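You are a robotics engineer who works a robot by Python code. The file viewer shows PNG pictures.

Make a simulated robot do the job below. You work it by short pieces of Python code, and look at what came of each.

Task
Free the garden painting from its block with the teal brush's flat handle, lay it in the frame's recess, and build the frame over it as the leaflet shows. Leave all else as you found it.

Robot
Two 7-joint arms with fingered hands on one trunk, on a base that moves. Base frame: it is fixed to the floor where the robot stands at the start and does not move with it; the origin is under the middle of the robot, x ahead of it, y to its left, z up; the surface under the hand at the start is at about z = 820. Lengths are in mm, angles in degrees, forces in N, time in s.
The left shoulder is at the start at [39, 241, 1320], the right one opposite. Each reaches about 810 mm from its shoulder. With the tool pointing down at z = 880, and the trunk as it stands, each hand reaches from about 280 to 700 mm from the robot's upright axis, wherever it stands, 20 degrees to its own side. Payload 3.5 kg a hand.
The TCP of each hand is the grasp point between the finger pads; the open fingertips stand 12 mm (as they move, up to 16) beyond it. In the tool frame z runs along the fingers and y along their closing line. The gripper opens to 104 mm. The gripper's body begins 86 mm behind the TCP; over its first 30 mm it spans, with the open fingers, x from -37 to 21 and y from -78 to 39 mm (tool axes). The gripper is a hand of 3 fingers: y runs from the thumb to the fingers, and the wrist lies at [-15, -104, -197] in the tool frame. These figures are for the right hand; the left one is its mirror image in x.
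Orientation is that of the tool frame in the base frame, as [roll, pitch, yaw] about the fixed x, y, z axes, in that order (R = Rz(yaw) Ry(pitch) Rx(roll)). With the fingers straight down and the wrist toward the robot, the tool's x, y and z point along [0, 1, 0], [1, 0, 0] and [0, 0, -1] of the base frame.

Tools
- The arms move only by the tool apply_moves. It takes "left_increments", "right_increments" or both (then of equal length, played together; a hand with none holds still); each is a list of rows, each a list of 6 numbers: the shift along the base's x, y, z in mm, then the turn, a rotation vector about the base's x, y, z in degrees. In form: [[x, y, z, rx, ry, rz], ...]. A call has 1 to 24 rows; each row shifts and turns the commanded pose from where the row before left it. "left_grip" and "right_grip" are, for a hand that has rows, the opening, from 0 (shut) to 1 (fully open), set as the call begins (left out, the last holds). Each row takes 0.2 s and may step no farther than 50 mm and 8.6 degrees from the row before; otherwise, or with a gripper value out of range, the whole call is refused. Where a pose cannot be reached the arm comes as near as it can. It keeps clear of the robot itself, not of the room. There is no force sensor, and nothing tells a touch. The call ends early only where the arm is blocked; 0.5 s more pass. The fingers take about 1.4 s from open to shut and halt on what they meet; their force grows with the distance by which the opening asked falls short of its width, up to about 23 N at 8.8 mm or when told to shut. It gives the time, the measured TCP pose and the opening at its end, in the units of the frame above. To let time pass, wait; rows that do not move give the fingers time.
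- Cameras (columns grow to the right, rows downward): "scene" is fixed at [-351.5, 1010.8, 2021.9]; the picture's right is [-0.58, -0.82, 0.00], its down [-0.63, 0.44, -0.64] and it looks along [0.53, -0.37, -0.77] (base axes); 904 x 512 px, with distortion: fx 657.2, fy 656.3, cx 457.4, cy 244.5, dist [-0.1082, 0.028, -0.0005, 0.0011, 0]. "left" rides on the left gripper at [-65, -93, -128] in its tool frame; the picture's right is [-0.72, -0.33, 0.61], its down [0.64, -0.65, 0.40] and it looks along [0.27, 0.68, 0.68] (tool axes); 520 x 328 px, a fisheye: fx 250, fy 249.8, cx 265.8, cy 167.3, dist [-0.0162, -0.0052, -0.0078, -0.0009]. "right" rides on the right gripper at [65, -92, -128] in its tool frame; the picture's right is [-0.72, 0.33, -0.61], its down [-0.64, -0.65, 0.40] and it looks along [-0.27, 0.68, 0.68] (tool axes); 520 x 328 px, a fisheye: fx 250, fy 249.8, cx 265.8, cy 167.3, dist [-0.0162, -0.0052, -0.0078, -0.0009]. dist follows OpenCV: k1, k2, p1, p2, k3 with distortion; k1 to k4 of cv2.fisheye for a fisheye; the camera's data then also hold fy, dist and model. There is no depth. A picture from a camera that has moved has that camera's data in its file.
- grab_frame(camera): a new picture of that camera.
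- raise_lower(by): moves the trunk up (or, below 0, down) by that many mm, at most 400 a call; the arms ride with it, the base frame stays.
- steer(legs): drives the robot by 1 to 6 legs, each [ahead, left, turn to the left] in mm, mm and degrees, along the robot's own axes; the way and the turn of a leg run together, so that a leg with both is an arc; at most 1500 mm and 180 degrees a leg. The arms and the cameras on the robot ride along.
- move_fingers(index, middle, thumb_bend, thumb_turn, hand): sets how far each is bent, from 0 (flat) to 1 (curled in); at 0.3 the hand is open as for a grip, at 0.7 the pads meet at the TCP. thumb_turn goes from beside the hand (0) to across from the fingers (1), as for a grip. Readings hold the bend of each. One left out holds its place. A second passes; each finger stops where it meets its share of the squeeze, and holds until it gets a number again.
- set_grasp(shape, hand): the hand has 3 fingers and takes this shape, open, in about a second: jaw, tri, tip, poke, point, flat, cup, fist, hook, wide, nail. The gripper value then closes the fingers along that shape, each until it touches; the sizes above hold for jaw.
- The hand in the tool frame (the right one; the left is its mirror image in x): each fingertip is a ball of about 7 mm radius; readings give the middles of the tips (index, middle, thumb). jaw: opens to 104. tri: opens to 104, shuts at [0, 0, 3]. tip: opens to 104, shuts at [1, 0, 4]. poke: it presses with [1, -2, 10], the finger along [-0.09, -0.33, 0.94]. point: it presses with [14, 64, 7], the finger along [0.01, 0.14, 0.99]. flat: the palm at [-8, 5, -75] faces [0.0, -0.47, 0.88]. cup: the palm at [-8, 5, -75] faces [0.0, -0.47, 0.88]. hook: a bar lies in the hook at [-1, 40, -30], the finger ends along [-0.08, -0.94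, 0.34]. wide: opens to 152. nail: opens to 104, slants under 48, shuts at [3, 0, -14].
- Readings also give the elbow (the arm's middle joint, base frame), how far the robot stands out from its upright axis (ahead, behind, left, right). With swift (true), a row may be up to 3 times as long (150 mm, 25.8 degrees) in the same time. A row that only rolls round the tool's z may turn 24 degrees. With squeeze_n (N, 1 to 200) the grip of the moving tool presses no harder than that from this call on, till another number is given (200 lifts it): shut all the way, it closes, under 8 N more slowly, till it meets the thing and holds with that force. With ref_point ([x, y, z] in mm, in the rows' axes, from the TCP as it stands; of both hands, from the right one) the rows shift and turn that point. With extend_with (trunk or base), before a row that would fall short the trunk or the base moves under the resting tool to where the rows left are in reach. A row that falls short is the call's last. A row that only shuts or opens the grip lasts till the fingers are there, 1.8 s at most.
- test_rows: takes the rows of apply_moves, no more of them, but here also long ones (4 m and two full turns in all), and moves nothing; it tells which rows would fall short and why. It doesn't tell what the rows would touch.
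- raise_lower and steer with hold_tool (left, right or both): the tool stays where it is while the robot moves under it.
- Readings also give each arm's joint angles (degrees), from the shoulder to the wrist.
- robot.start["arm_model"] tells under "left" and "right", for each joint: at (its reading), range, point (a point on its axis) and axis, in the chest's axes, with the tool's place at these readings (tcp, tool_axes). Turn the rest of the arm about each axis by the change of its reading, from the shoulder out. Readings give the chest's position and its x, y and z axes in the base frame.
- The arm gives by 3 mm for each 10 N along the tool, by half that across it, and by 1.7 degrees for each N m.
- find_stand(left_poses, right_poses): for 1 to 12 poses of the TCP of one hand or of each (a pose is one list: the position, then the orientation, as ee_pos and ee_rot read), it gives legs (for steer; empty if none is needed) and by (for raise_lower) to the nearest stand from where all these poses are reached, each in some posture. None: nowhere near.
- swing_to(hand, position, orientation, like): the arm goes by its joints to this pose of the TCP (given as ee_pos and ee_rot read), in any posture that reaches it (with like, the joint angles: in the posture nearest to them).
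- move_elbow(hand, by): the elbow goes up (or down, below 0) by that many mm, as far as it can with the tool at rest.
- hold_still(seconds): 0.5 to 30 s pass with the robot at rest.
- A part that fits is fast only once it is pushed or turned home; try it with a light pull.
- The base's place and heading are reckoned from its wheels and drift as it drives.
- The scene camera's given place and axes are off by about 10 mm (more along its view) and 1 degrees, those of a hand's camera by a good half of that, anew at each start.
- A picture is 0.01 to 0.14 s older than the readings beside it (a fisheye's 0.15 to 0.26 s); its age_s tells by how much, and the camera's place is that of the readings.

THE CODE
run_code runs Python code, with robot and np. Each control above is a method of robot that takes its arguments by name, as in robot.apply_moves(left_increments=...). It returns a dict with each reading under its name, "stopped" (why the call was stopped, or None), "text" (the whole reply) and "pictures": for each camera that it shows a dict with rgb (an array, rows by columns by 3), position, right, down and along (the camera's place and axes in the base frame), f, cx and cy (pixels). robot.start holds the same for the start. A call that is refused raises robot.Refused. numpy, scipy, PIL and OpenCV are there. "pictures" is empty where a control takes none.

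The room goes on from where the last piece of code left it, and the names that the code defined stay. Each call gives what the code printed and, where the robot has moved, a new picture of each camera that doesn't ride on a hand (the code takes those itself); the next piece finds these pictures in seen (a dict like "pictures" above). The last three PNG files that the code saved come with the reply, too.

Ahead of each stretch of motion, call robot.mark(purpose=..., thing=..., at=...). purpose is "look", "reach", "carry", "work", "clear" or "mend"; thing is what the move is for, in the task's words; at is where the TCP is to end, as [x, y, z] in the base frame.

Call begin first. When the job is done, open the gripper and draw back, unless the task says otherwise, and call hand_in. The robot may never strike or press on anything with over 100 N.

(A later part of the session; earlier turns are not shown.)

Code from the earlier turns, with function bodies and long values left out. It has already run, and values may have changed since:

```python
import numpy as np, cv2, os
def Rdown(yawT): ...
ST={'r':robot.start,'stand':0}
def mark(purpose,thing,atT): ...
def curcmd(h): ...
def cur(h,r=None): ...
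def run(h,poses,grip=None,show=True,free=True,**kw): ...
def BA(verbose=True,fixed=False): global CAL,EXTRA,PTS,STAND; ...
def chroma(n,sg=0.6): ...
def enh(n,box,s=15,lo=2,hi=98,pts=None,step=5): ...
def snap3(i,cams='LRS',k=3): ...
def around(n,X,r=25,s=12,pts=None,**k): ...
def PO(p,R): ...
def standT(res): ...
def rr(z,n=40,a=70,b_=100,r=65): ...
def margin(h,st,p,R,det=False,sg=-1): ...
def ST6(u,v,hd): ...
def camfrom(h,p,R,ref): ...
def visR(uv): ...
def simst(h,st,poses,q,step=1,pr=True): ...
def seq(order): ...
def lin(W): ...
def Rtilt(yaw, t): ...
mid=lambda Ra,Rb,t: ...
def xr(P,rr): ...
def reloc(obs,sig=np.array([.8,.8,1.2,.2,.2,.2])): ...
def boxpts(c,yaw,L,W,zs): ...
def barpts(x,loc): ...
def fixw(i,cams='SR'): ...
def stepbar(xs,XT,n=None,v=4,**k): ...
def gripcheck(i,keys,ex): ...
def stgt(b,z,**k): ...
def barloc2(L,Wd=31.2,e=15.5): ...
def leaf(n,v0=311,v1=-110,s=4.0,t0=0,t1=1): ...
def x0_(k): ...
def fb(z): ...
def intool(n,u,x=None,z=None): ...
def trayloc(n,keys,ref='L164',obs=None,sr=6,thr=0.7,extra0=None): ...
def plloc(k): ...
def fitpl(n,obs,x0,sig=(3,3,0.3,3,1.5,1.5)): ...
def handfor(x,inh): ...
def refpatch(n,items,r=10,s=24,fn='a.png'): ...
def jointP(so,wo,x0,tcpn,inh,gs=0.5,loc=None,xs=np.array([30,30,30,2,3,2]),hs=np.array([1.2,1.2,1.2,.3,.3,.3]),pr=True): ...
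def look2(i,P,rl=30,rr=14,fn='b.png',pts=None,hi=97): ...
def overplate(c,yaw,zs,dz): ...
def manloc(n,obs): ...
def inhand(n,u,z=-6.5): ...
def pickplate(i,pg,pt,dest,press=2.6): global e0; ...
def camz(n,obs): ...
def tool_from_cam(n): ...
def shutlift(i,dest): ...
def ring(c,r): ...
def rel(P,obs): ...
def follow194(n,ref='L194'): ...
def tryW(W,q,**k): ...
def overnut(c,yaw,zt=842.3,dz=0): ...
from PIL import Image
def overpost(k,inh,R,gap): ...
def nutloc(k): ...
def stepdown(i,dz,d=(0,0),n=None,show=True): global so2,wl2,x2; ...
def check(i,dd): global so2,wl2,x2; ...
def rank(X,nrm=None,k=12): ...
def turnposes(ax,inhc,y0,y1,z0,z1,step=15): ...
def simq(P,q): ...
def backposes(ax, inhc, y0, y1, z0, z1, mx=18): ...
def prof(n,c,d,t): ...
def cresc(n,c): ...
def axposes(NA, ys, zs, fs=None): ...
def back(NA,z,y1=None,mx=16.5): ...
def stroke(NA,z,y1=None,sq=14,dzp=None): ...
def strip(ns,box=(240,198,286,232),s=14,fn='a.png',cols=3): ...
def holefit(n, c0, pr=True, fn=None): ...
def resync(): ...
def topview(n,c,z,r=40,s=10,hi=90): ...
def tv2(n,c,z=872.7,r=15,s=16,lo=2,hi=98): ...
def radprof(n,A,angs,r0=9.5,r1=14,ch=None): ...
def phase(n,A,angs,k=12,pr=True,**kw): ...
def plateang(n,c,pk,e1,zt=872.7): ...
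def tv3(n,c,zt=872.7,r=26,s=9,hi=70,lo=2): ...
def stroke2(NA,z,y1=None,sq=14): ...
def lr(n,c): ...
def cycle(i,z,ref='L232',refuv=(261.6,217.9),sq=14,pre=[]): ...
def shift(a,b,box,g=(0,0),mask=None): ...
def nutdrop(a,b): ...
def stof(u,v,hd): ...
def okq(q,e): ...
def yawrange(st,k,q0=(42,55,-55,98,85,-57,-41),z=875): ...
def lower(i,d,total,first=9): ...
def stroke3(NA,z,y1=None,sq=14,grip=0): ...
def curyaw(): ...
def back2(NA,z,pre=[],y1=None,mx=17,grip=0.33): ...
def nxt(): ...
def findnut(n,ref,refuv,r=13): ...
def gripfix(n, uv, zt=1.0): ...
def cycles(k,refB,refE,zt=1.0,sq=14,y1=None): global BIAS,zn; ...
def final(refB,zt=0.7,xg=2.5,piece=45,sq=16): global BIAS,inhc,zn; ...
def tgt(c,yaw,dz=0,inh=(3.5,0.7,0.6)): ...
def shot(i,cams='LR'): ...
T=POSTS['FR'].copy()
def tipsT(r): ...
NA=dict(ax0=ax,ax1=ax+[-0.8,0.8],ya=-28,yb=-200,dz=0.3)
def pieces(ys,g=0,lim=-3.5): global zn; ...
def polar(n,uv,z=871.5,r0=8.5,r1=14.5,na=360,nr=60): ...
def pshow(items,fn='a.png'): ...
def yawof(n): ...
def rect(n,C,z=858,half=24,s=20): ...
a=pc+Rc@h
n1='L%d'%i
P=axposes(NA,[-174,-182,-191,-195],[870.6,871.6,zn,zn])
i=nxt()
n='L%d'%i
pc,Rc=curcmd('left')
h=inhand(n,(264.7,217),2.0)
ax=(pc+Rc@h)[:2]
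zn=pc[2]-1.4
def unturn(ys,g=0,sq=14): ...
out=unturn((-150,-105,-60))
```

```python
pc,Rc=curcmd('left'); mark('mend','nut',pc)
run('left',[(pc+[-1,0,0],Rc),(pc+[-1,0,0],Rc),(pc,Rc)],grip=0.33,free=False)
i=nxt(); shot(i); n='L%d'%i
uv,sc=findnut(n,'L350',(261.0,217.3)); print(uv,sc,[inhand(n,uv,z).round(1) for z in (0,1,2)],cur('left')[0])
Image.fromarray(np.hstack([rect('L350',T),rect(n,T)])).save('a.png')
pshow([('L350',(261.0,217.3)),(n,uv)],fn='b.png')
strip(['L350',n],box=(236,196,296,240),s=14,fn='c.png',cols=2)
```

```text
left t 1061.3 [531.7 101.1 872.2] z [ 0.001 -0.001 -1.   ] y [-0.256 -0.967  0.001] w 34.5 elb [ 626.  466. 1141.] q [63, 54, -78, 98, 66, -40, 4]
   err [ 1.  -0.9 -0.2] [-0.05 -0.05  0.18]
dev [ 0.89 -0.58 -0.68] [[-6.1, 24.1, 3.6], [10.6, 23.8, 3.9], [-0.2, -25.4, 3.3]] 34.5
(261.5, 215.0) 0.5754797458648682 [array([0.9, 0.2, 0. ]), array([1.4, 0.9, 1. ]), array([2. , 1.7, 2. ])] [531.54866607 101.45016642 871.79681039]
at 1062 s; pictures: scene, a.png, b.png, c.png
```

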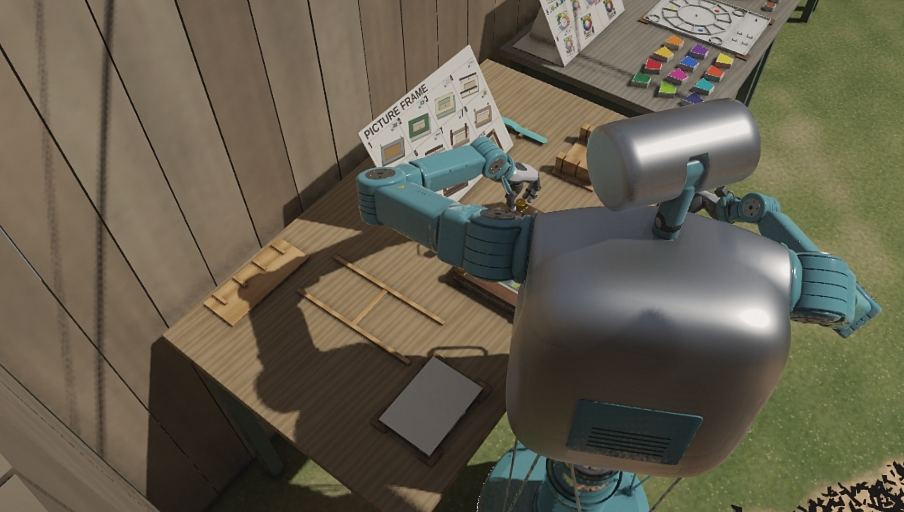

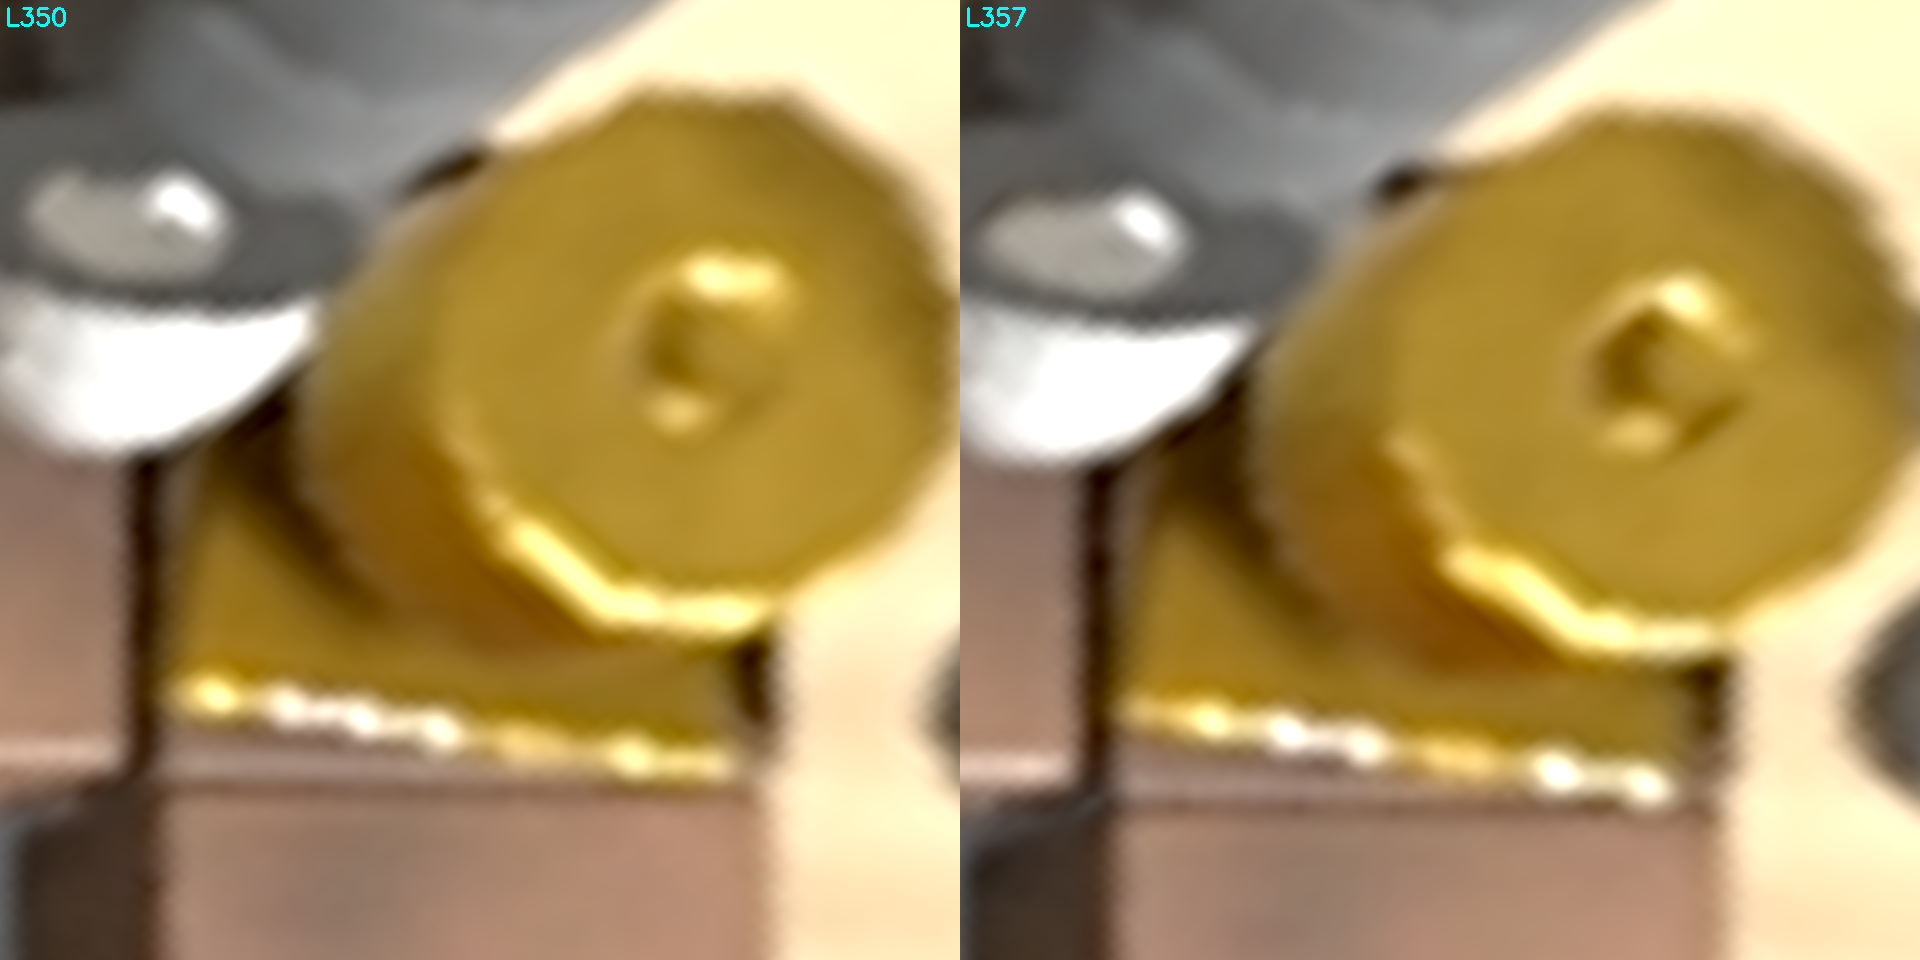

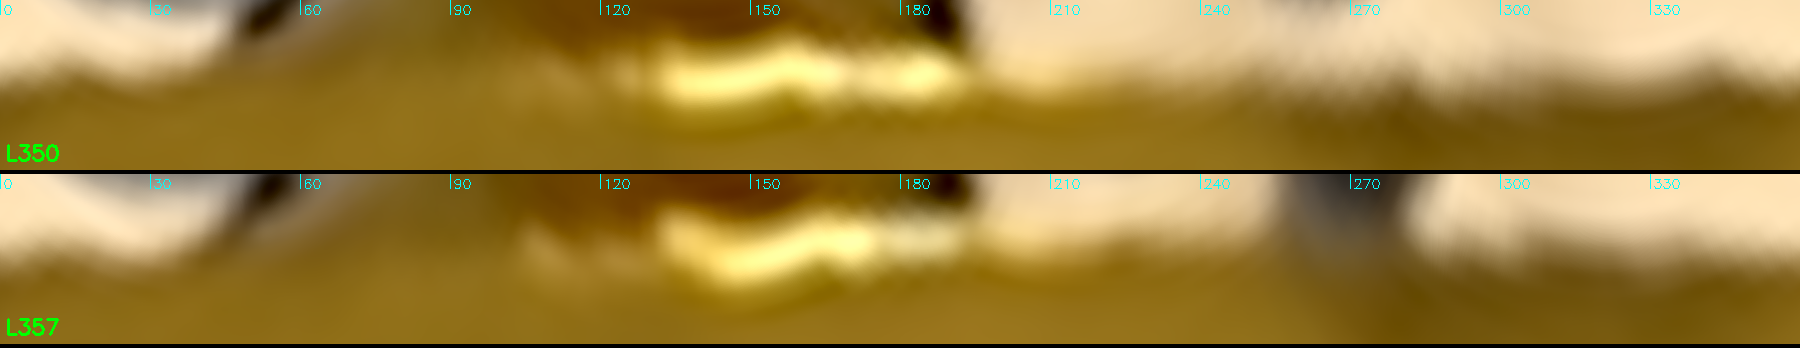

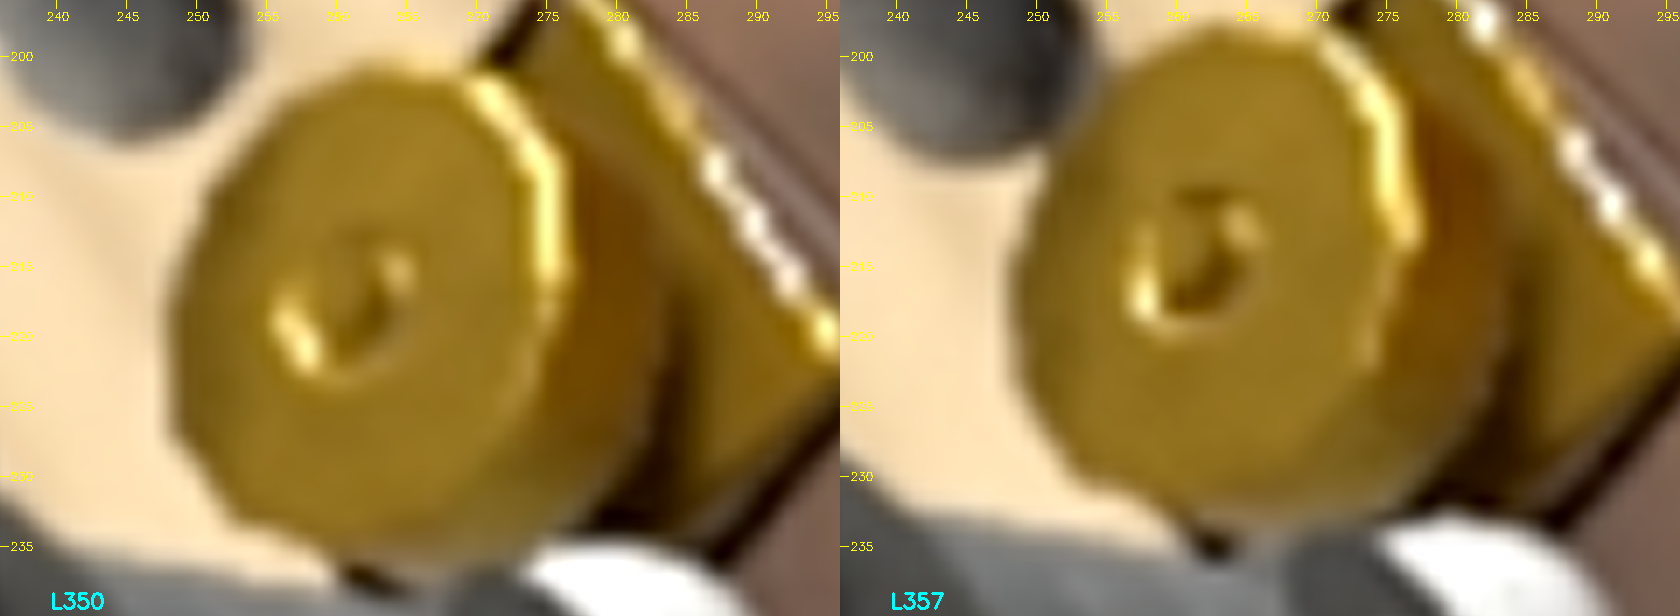

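```python
pshow([('L345',(261,215.75)),('L346',(257.8,215.0)),('L348',(261,214.5)),('L350',(261.0,217.3)),('L351',(257.9,217)),('L354',(264.7,217)),('L355',(261.7,215)),('L356',(256.3,219.0)),('L357',(261.5,214.5))],fn='a.png')
strip(['R339','R345','R350','R357','R356','R349'],box=(62,153,98,189),s=16,fn='b.png',cols=3)
```

```text
at 1062 s; pictures: a.png, b.png
```

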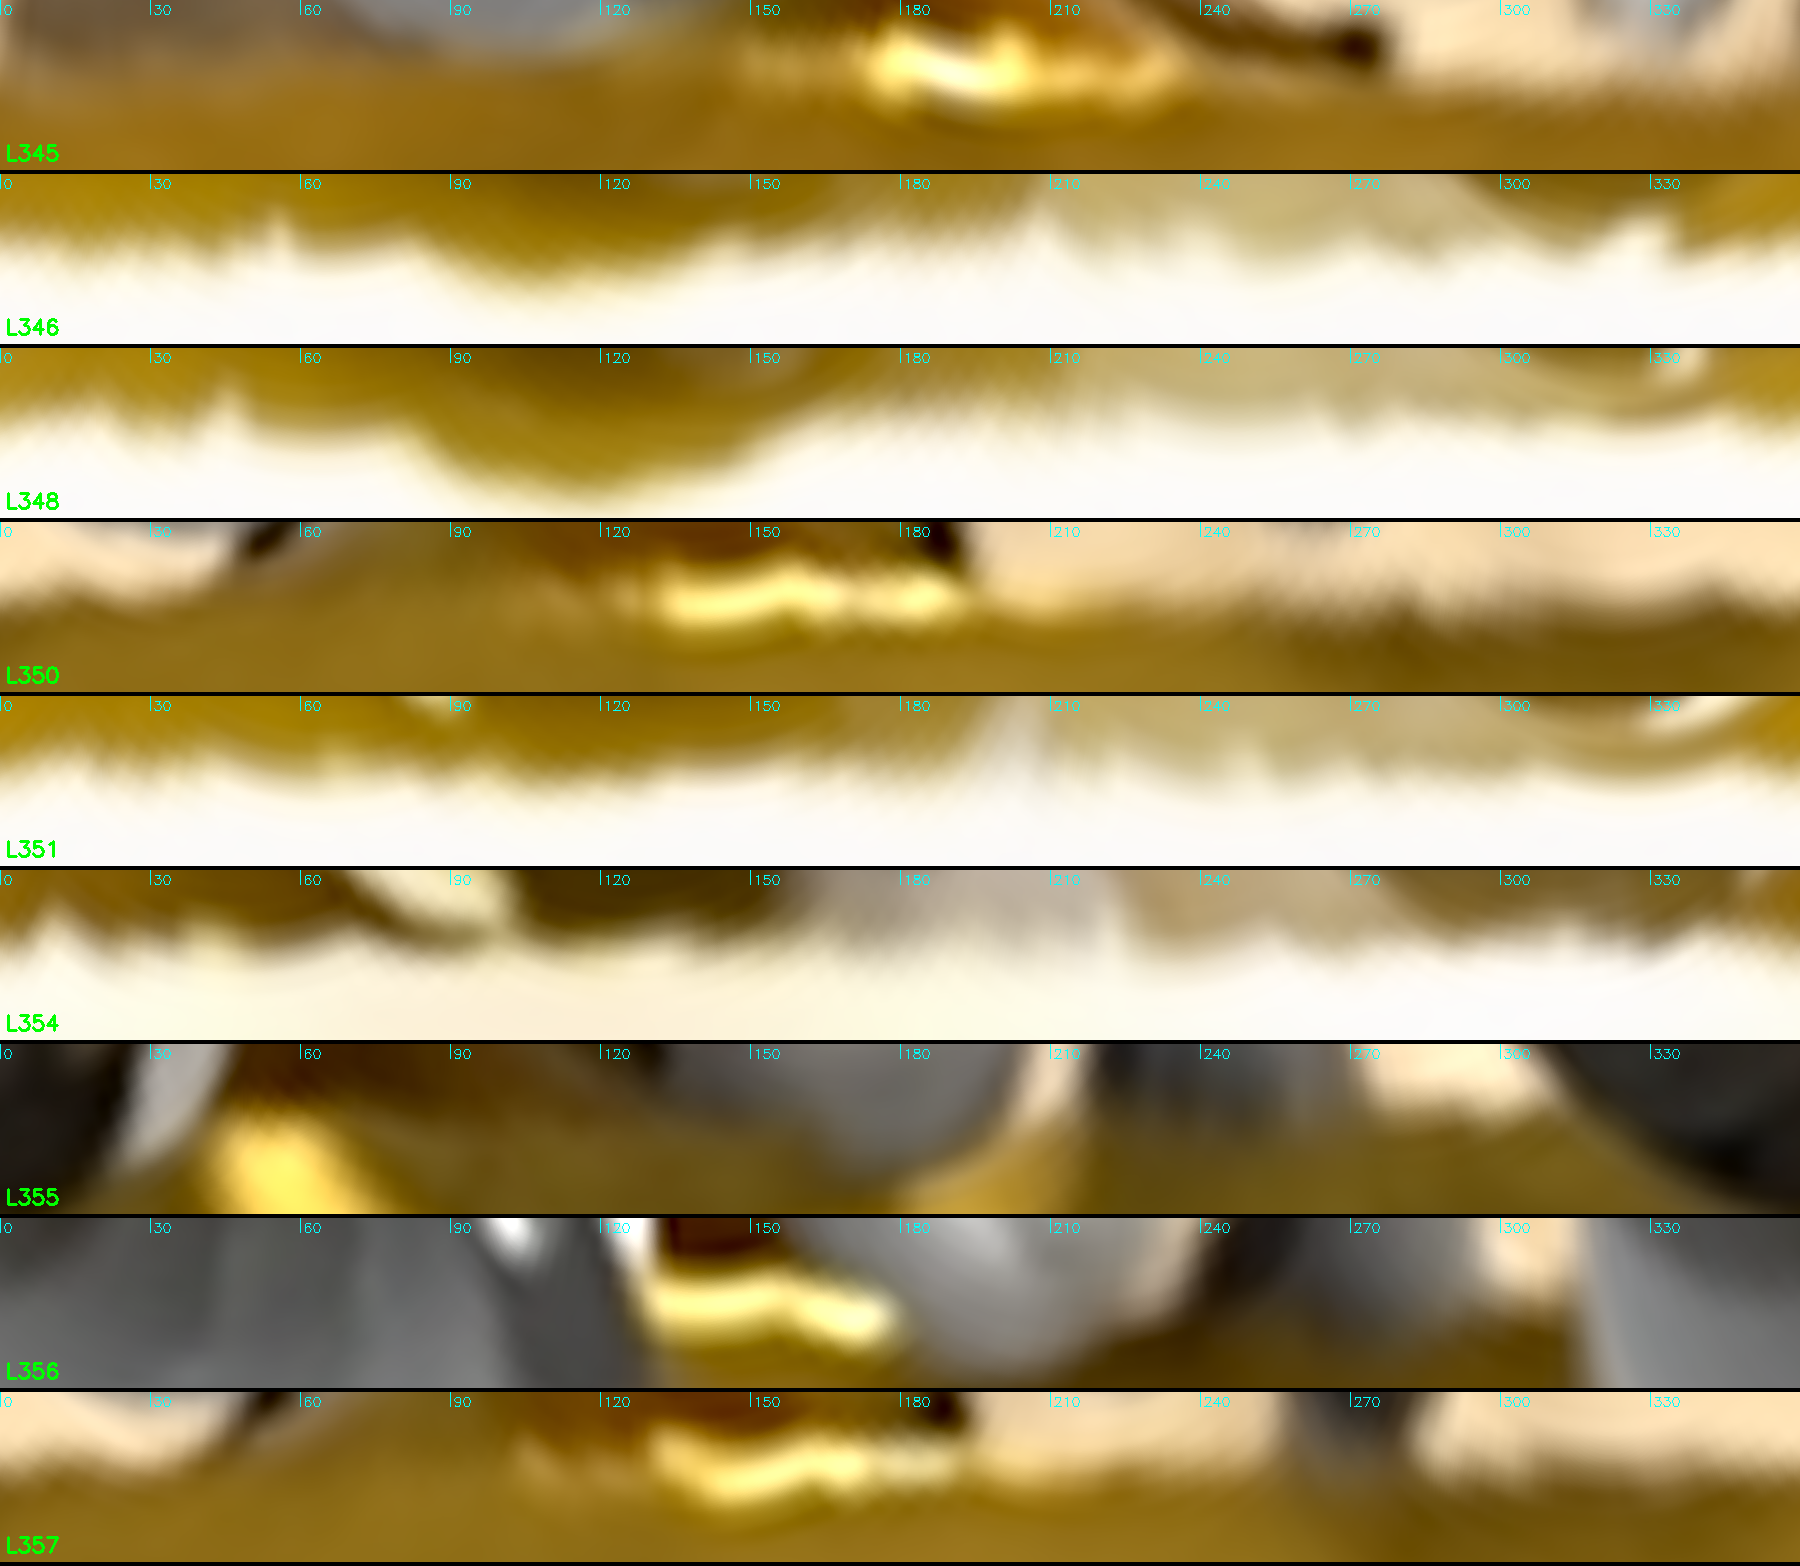

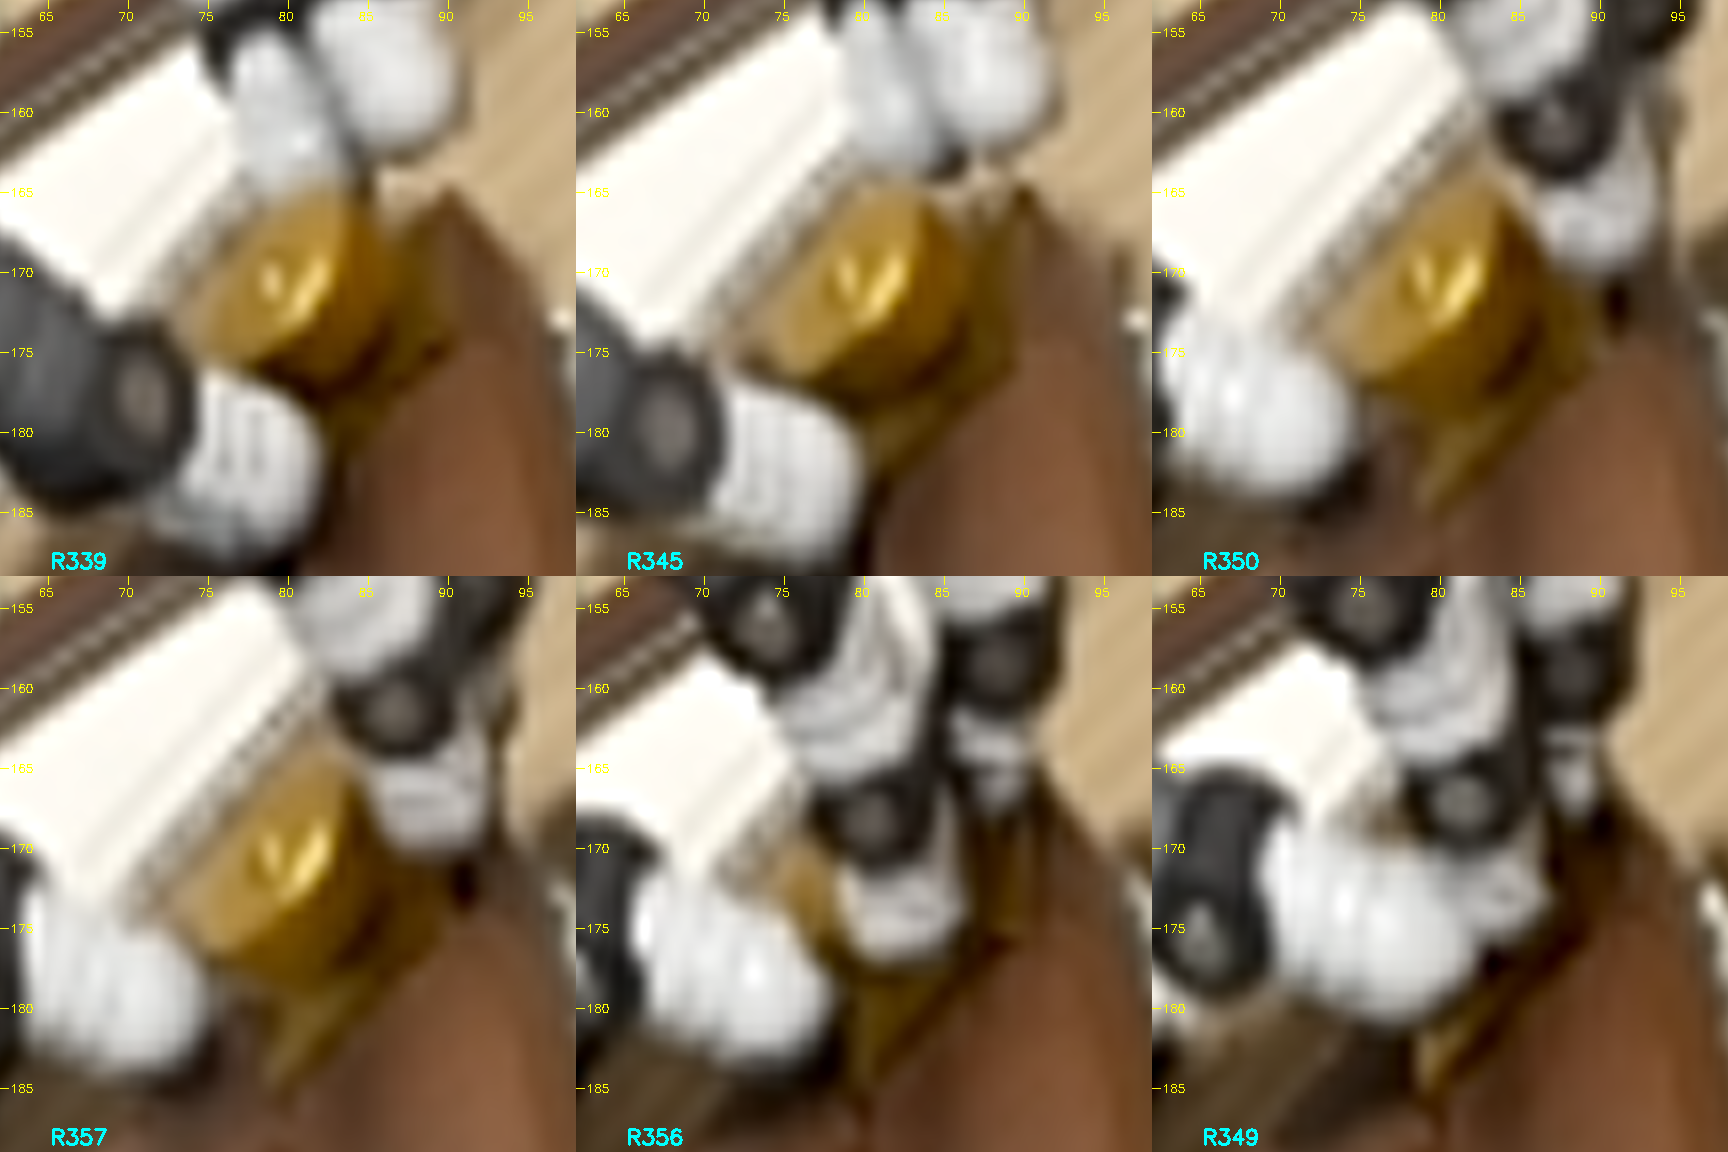

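```python
resync(); pc,Rc=curcmd('left'); h=inhand(n,(261.5,214.5),0.4); ax=(pc+Rc@h)[:2]; print(pc,h,ax)
inhc=np.array([1.2,0.2,0]); NA['ax1']=ax; NA['ax0']=ax; zn=pc[2]+0.2
out=unturn((-85,-65),sq=23)
items=[('L357',(261.5,214.5))]
for k in out:
    uv,sc=findnut('L%d'%k,'L340',(263,214.8),r=10); print(k,uv,sc); items.append(('L%d'%k,uv))
pshow(items,fn='c.png')
strip(['L%d'%k for k in out],box=(236,196,296,240),s=14,fn='b.png',cols=2)
Image.fromarray(np.hstack([rect('L%d'%k,T,s=16) for k in out])).save('a.png')
```

```text
[531.54866607 101.45016642 871.79681039] [0.97511418 0.81952451 0.4       ] [532.28188602 100.40839193]
left t 1063.9 [529.8 100.6 871.6] z [-0.004 -0.004 -1.   ] y [ 0.084 -0.996  0.004] w 12.8 elb [ 621.  469. 1123.] q [57, 53, -73, 104, 43, -49, 38]
   err [-1.2  0.1 -0.4] [-0.23  0.23 -0.16]
    -85 [[-8.0, 11.0, 3.5], [12.3, 13.5, 4.2], [4.2, -17.2, 2.1]] 12.8
left t 1065.0 [529.1  99.4 872.2] z [ 0.003 -0.005 -1.   ] y [ 0.417 -0.909  0.006] w 12.9 elb [ 613.  454. 1104.] q [55, 49, -72, 108, 29, -65, 63]
   err [-2.  -0.7  0.2] [-0.29 -0.18 -0.34]
    -65 [[-6.7, 10.2, 2.9], [12.5, 13.4, 4.1], [4.2, -17.2, 2.1]] 12.9
358 (260.0, 216.75) 0.602354884147644
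359 (258.75, 218.25) 0.6893686056137085
at 1065 s; pictures: scene, c.png, b.png, a.png
```

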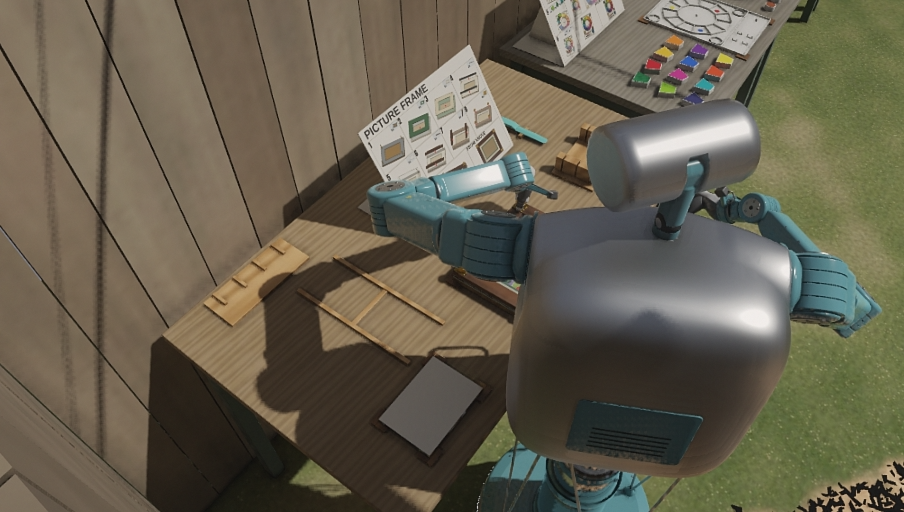

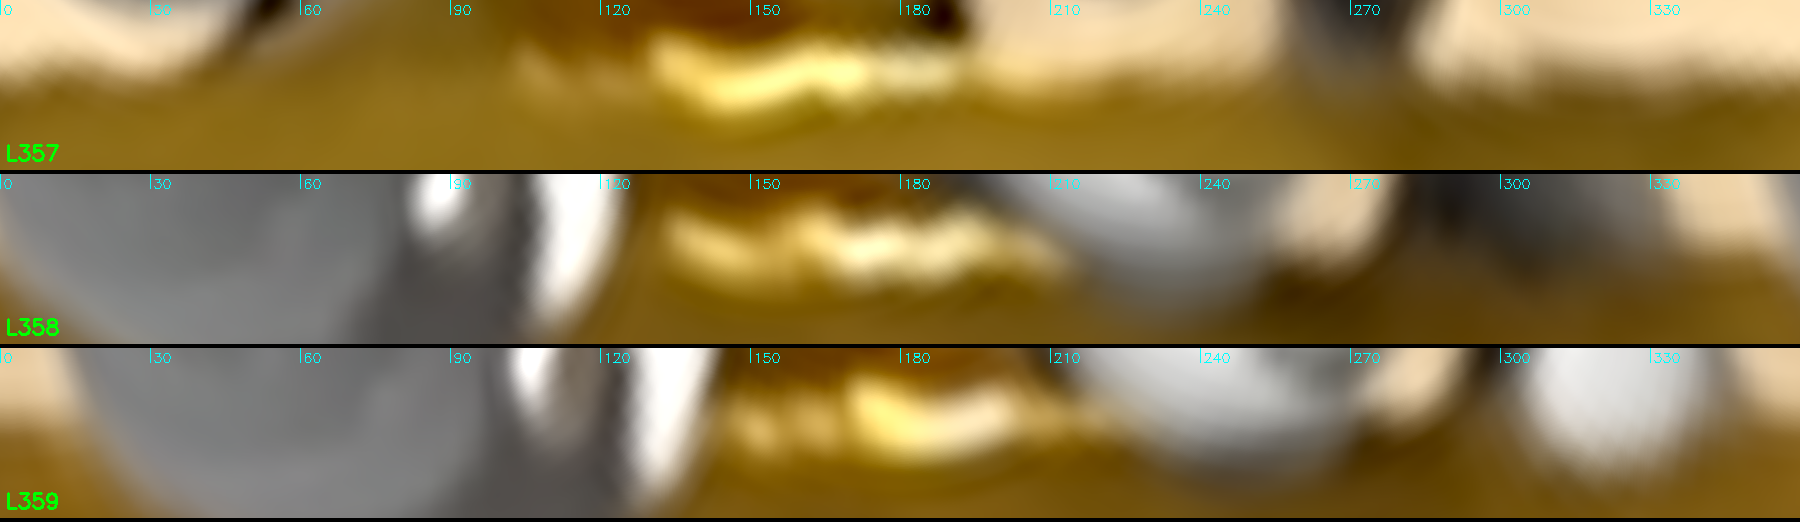

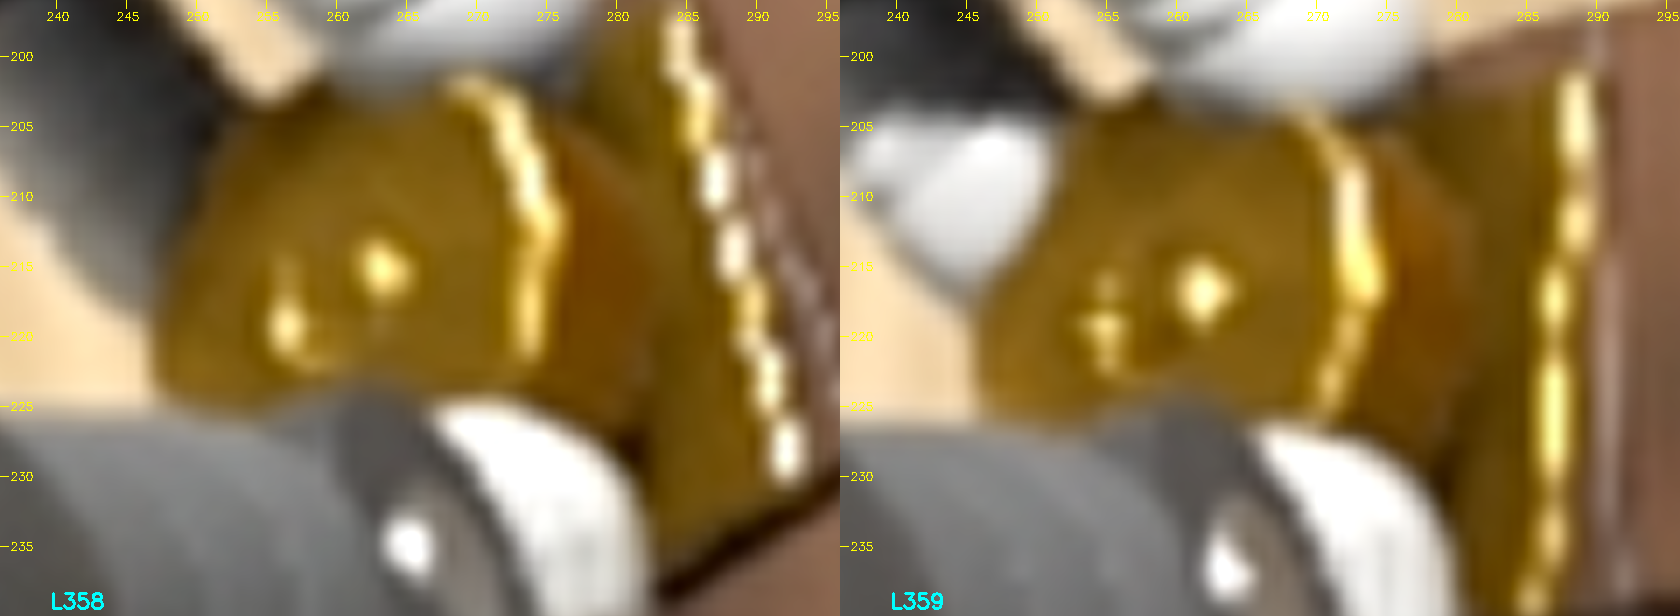

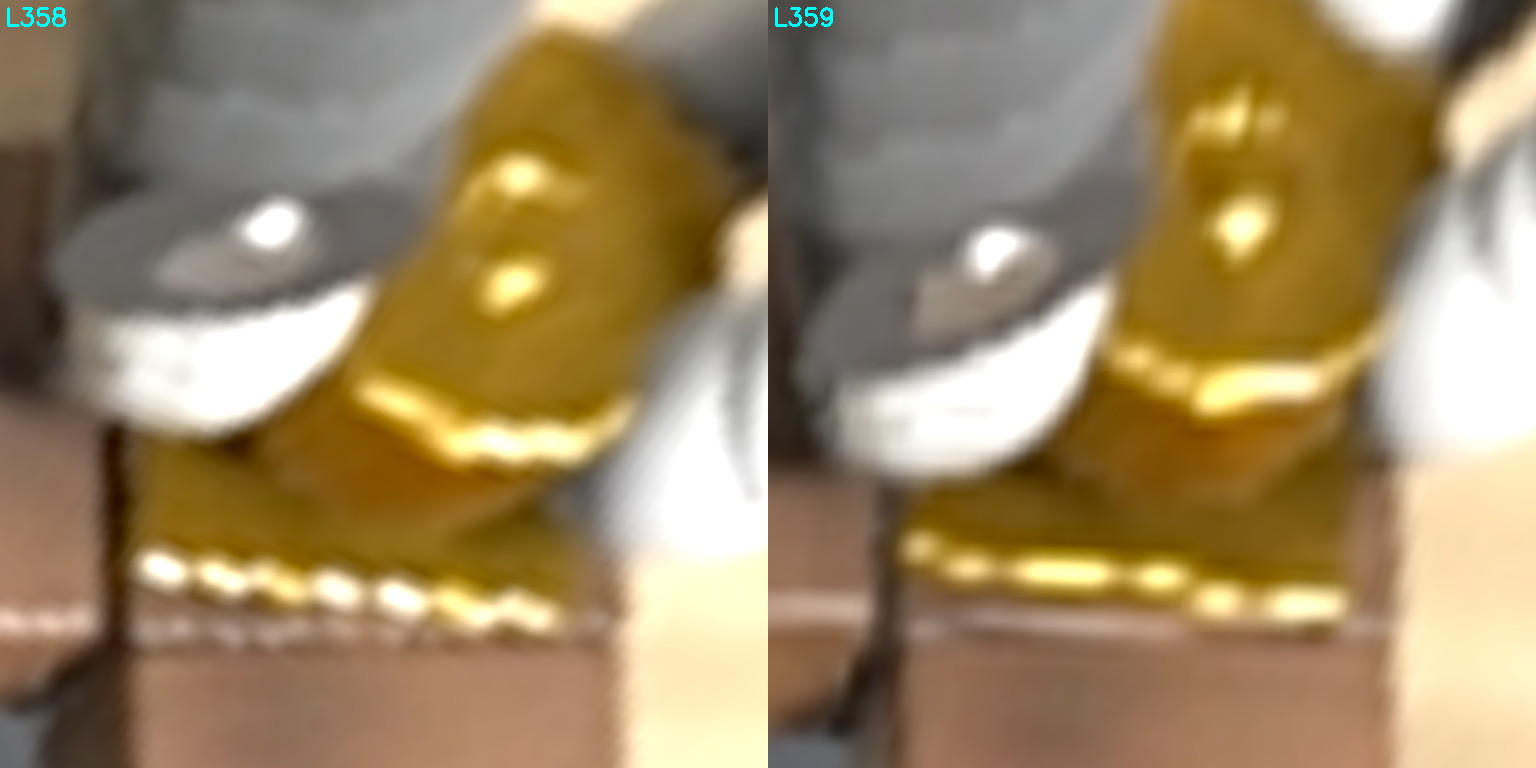

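```python
def unturn(ys,g=0,sq=14):
    out=[]
    for y in ys:
        y0=curyaw(); yy=np.linspace(y0,y,int(np.ceil(abs(y-y0)/8.3))+1); P=axposes(NA,yy,[zn]*len(yy))
        if g is None: P=P[1:]
        else: P=P[:1]+P
        mark('mend','nut',P[-1][0]); run('left',P,grip=g,free=False,squeeze_n=sq); g=None
        r=ST['r']; i=nxt(); snap3(i,'LR',k=4); EXTRA['L%d'%i]=EXTRA['L284']; EXTRA['R%d'%i]=EXTRA['R284']; out.append(i)
        print('   ',y,r['left_fingertips'],r['left_grip_width']); dv=cur('left')[0]-curcmd('left')[0]
        if r['left_grip_width']<10.5 or r['left_fingertips'][2][1]>-13.5 or abs(r['left_fingertips'][2][0])>7 or np.abs(dv).max()>4: print('GIVES'); break
    return out
out=unturn((-47,-29),g=None,sq=23)
for k in out:
    uv,sc=findnut('L%d'%k,'L359',(258.6,218.0),r=9); print(k,uv,sc); items.append(('L%d'%k,uv))
pshow(items,fn='c.png')
strip(['L%d'%k for k in out],box=(236,196,296,240),s=14,fn='b.png',cols=2)
Image.fromarray(np.hstack([rect('L%d'%k,T,s=16) for k in out])).save('a.png')
```

```text
left t 1066.3 [531.3  94.3 872.5] z [ 0.    -0.012 -1.   ] y [ 0.682 -0.731  0.009] w 6.3 elb [ 599.  434. 1091.] q [53, 44, -69, 107, 22, -80, 79]
   err [ 0.1 -5.4  0.5] [-0.68 -0.02  0.  ]
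    -47 [[-11.3, 5.5, 3.9], [12.0, 9.5, 5.3], [-11.0, -0.7, -2.1]] 6.3
GIVES
360 (257.5, 211.0) 0.13039810955524445
at 1066 s; pictures: scene, c.png, b.png, a.png
```

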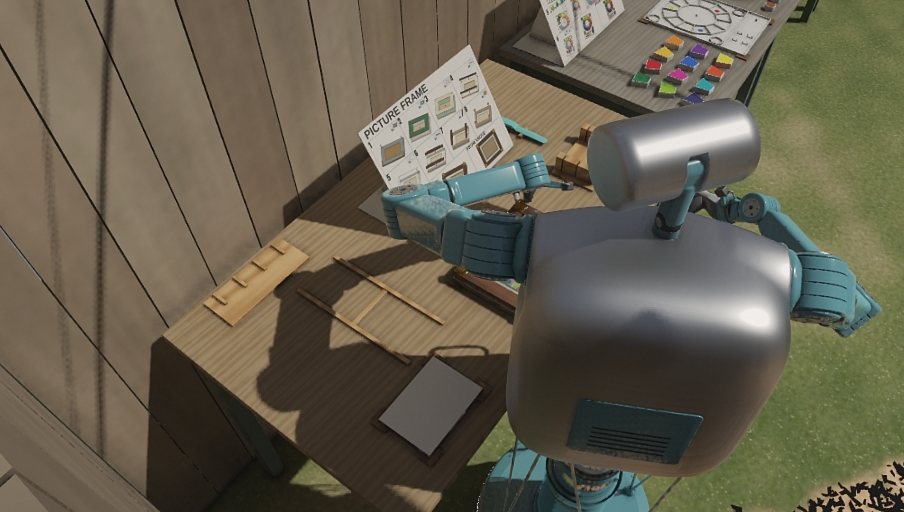

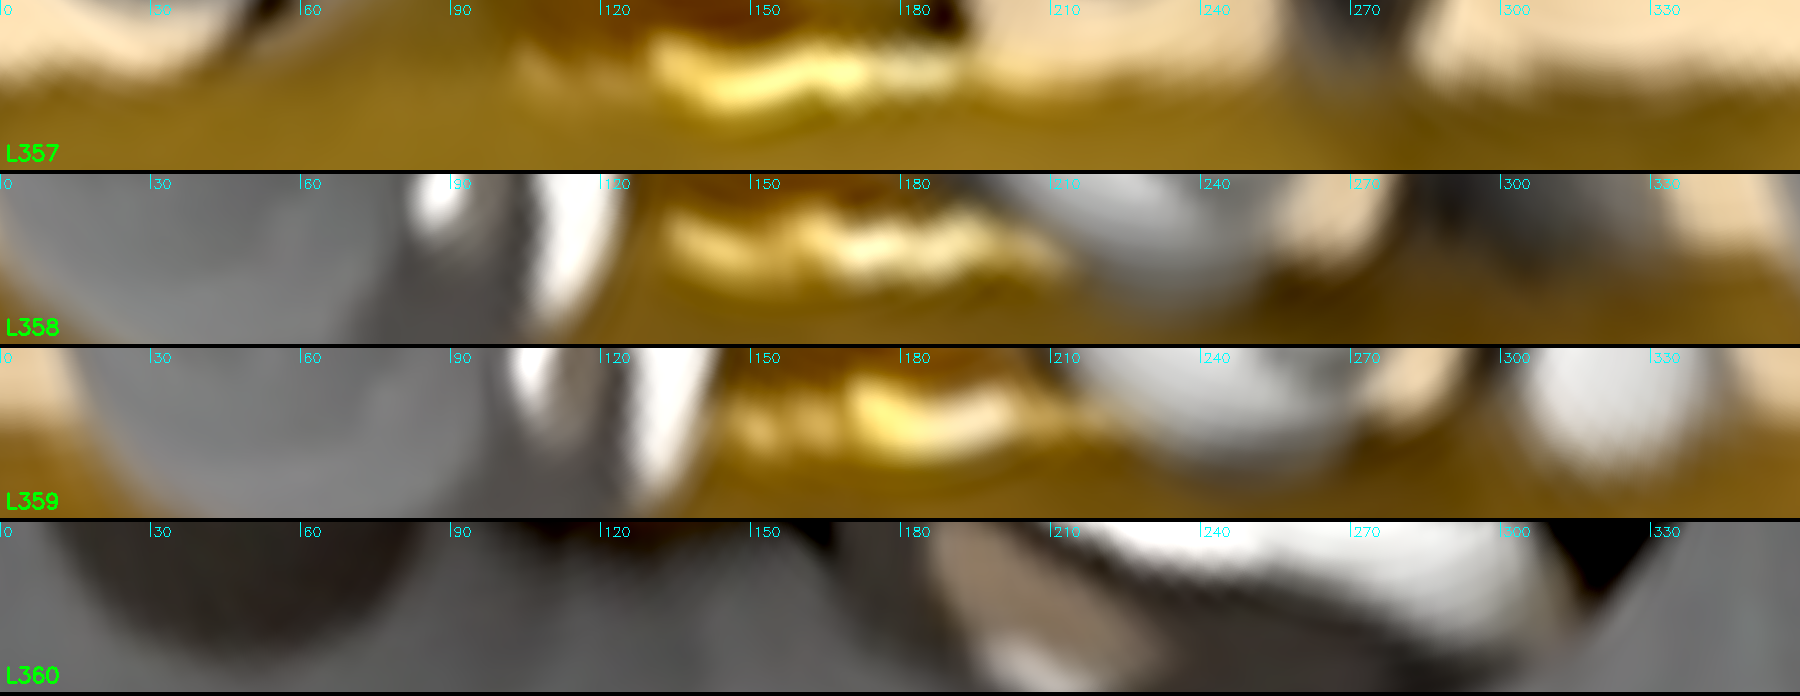

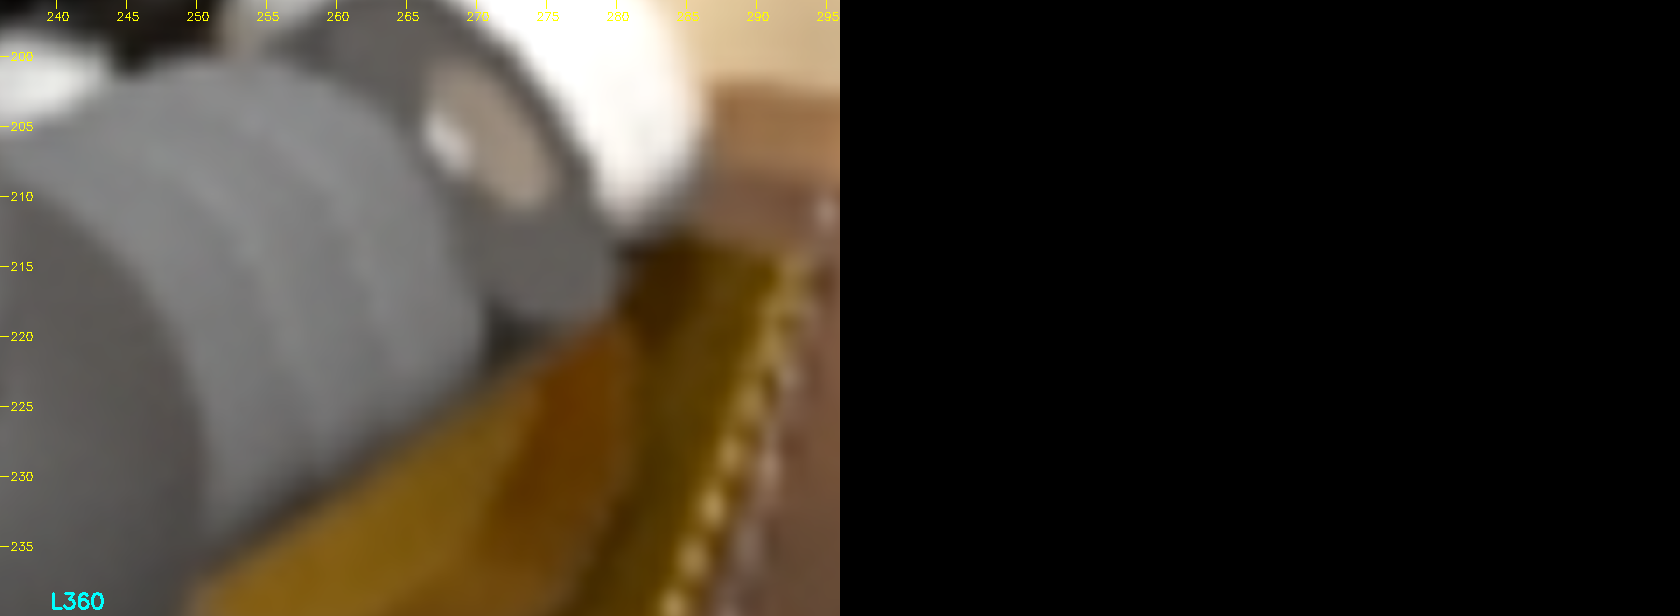

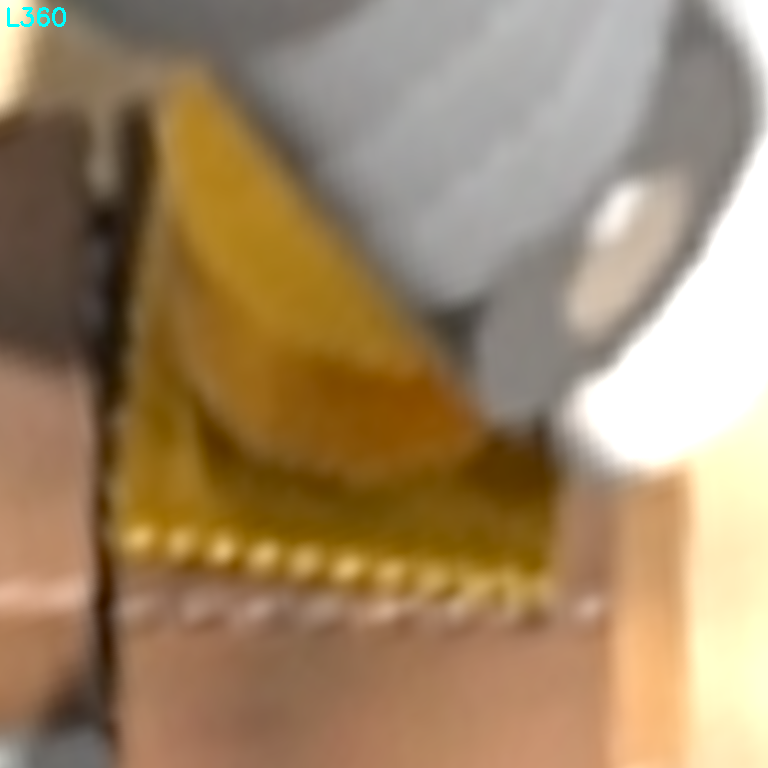

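```python
pc,Rc=curcmd('left'); mark('mend','nut',pc)
run('left',[(pc+[-1,-2,0.5],Rc),(pc+[-1,-2,0.5],Rc),(pc+[-0.5,-1,0.5],Rc),(pc+[0,0,0.5],Rc),(pc+[0,0,0.5],Rc)],grip=0.33,free=False,squeeze_n=16)
i=nxt(); shot(i); n='L%d'%i
uv,sc=findnut(n,'L345',(261,215.75)); print(uv,sc,[inhand(n,uv,z).round(1) for z in (0,1,2)],cur('left')[0])
Image.fromarray(np.hstack([rect('L345',T),rect(n,T)])).save('a.png')
pshow([('L345',(261,215.75)),('L357',(261.5,214.5)),('L359',(258.6,218.0)),(n,uv)],fn='b.png')
```

```text
left t 1067.5 [532.2 100.2 873.2] z [ 0.002 -0.003 -1.   ] y [ 0.682 -0.731  0.003] w 34.8 elb [ 597.  435. 1089.] q [53, 44, -69, 107, 23, -80, 79]
   err [0.9 0.5 0.7] [-0.15 -0.09 -0.  ]
dev [0.58 0.65 0.31] [[-5.9, 23.6, 4.6], [11.2, 23.9, 4.3], [-0.2, -25.3, 3.0]] 34.2
(261.75, 217.5) 0.9072892069816589 [array([ 1.6, -1.7,  0. ]), array([ 2.2, -1. ,  1. ]), array([ 2.7, -0.3,  2. ])] [531.84367435 100.38968274 872.80752976]
at 1068 s; pictures: scene, a.png, b.png
```

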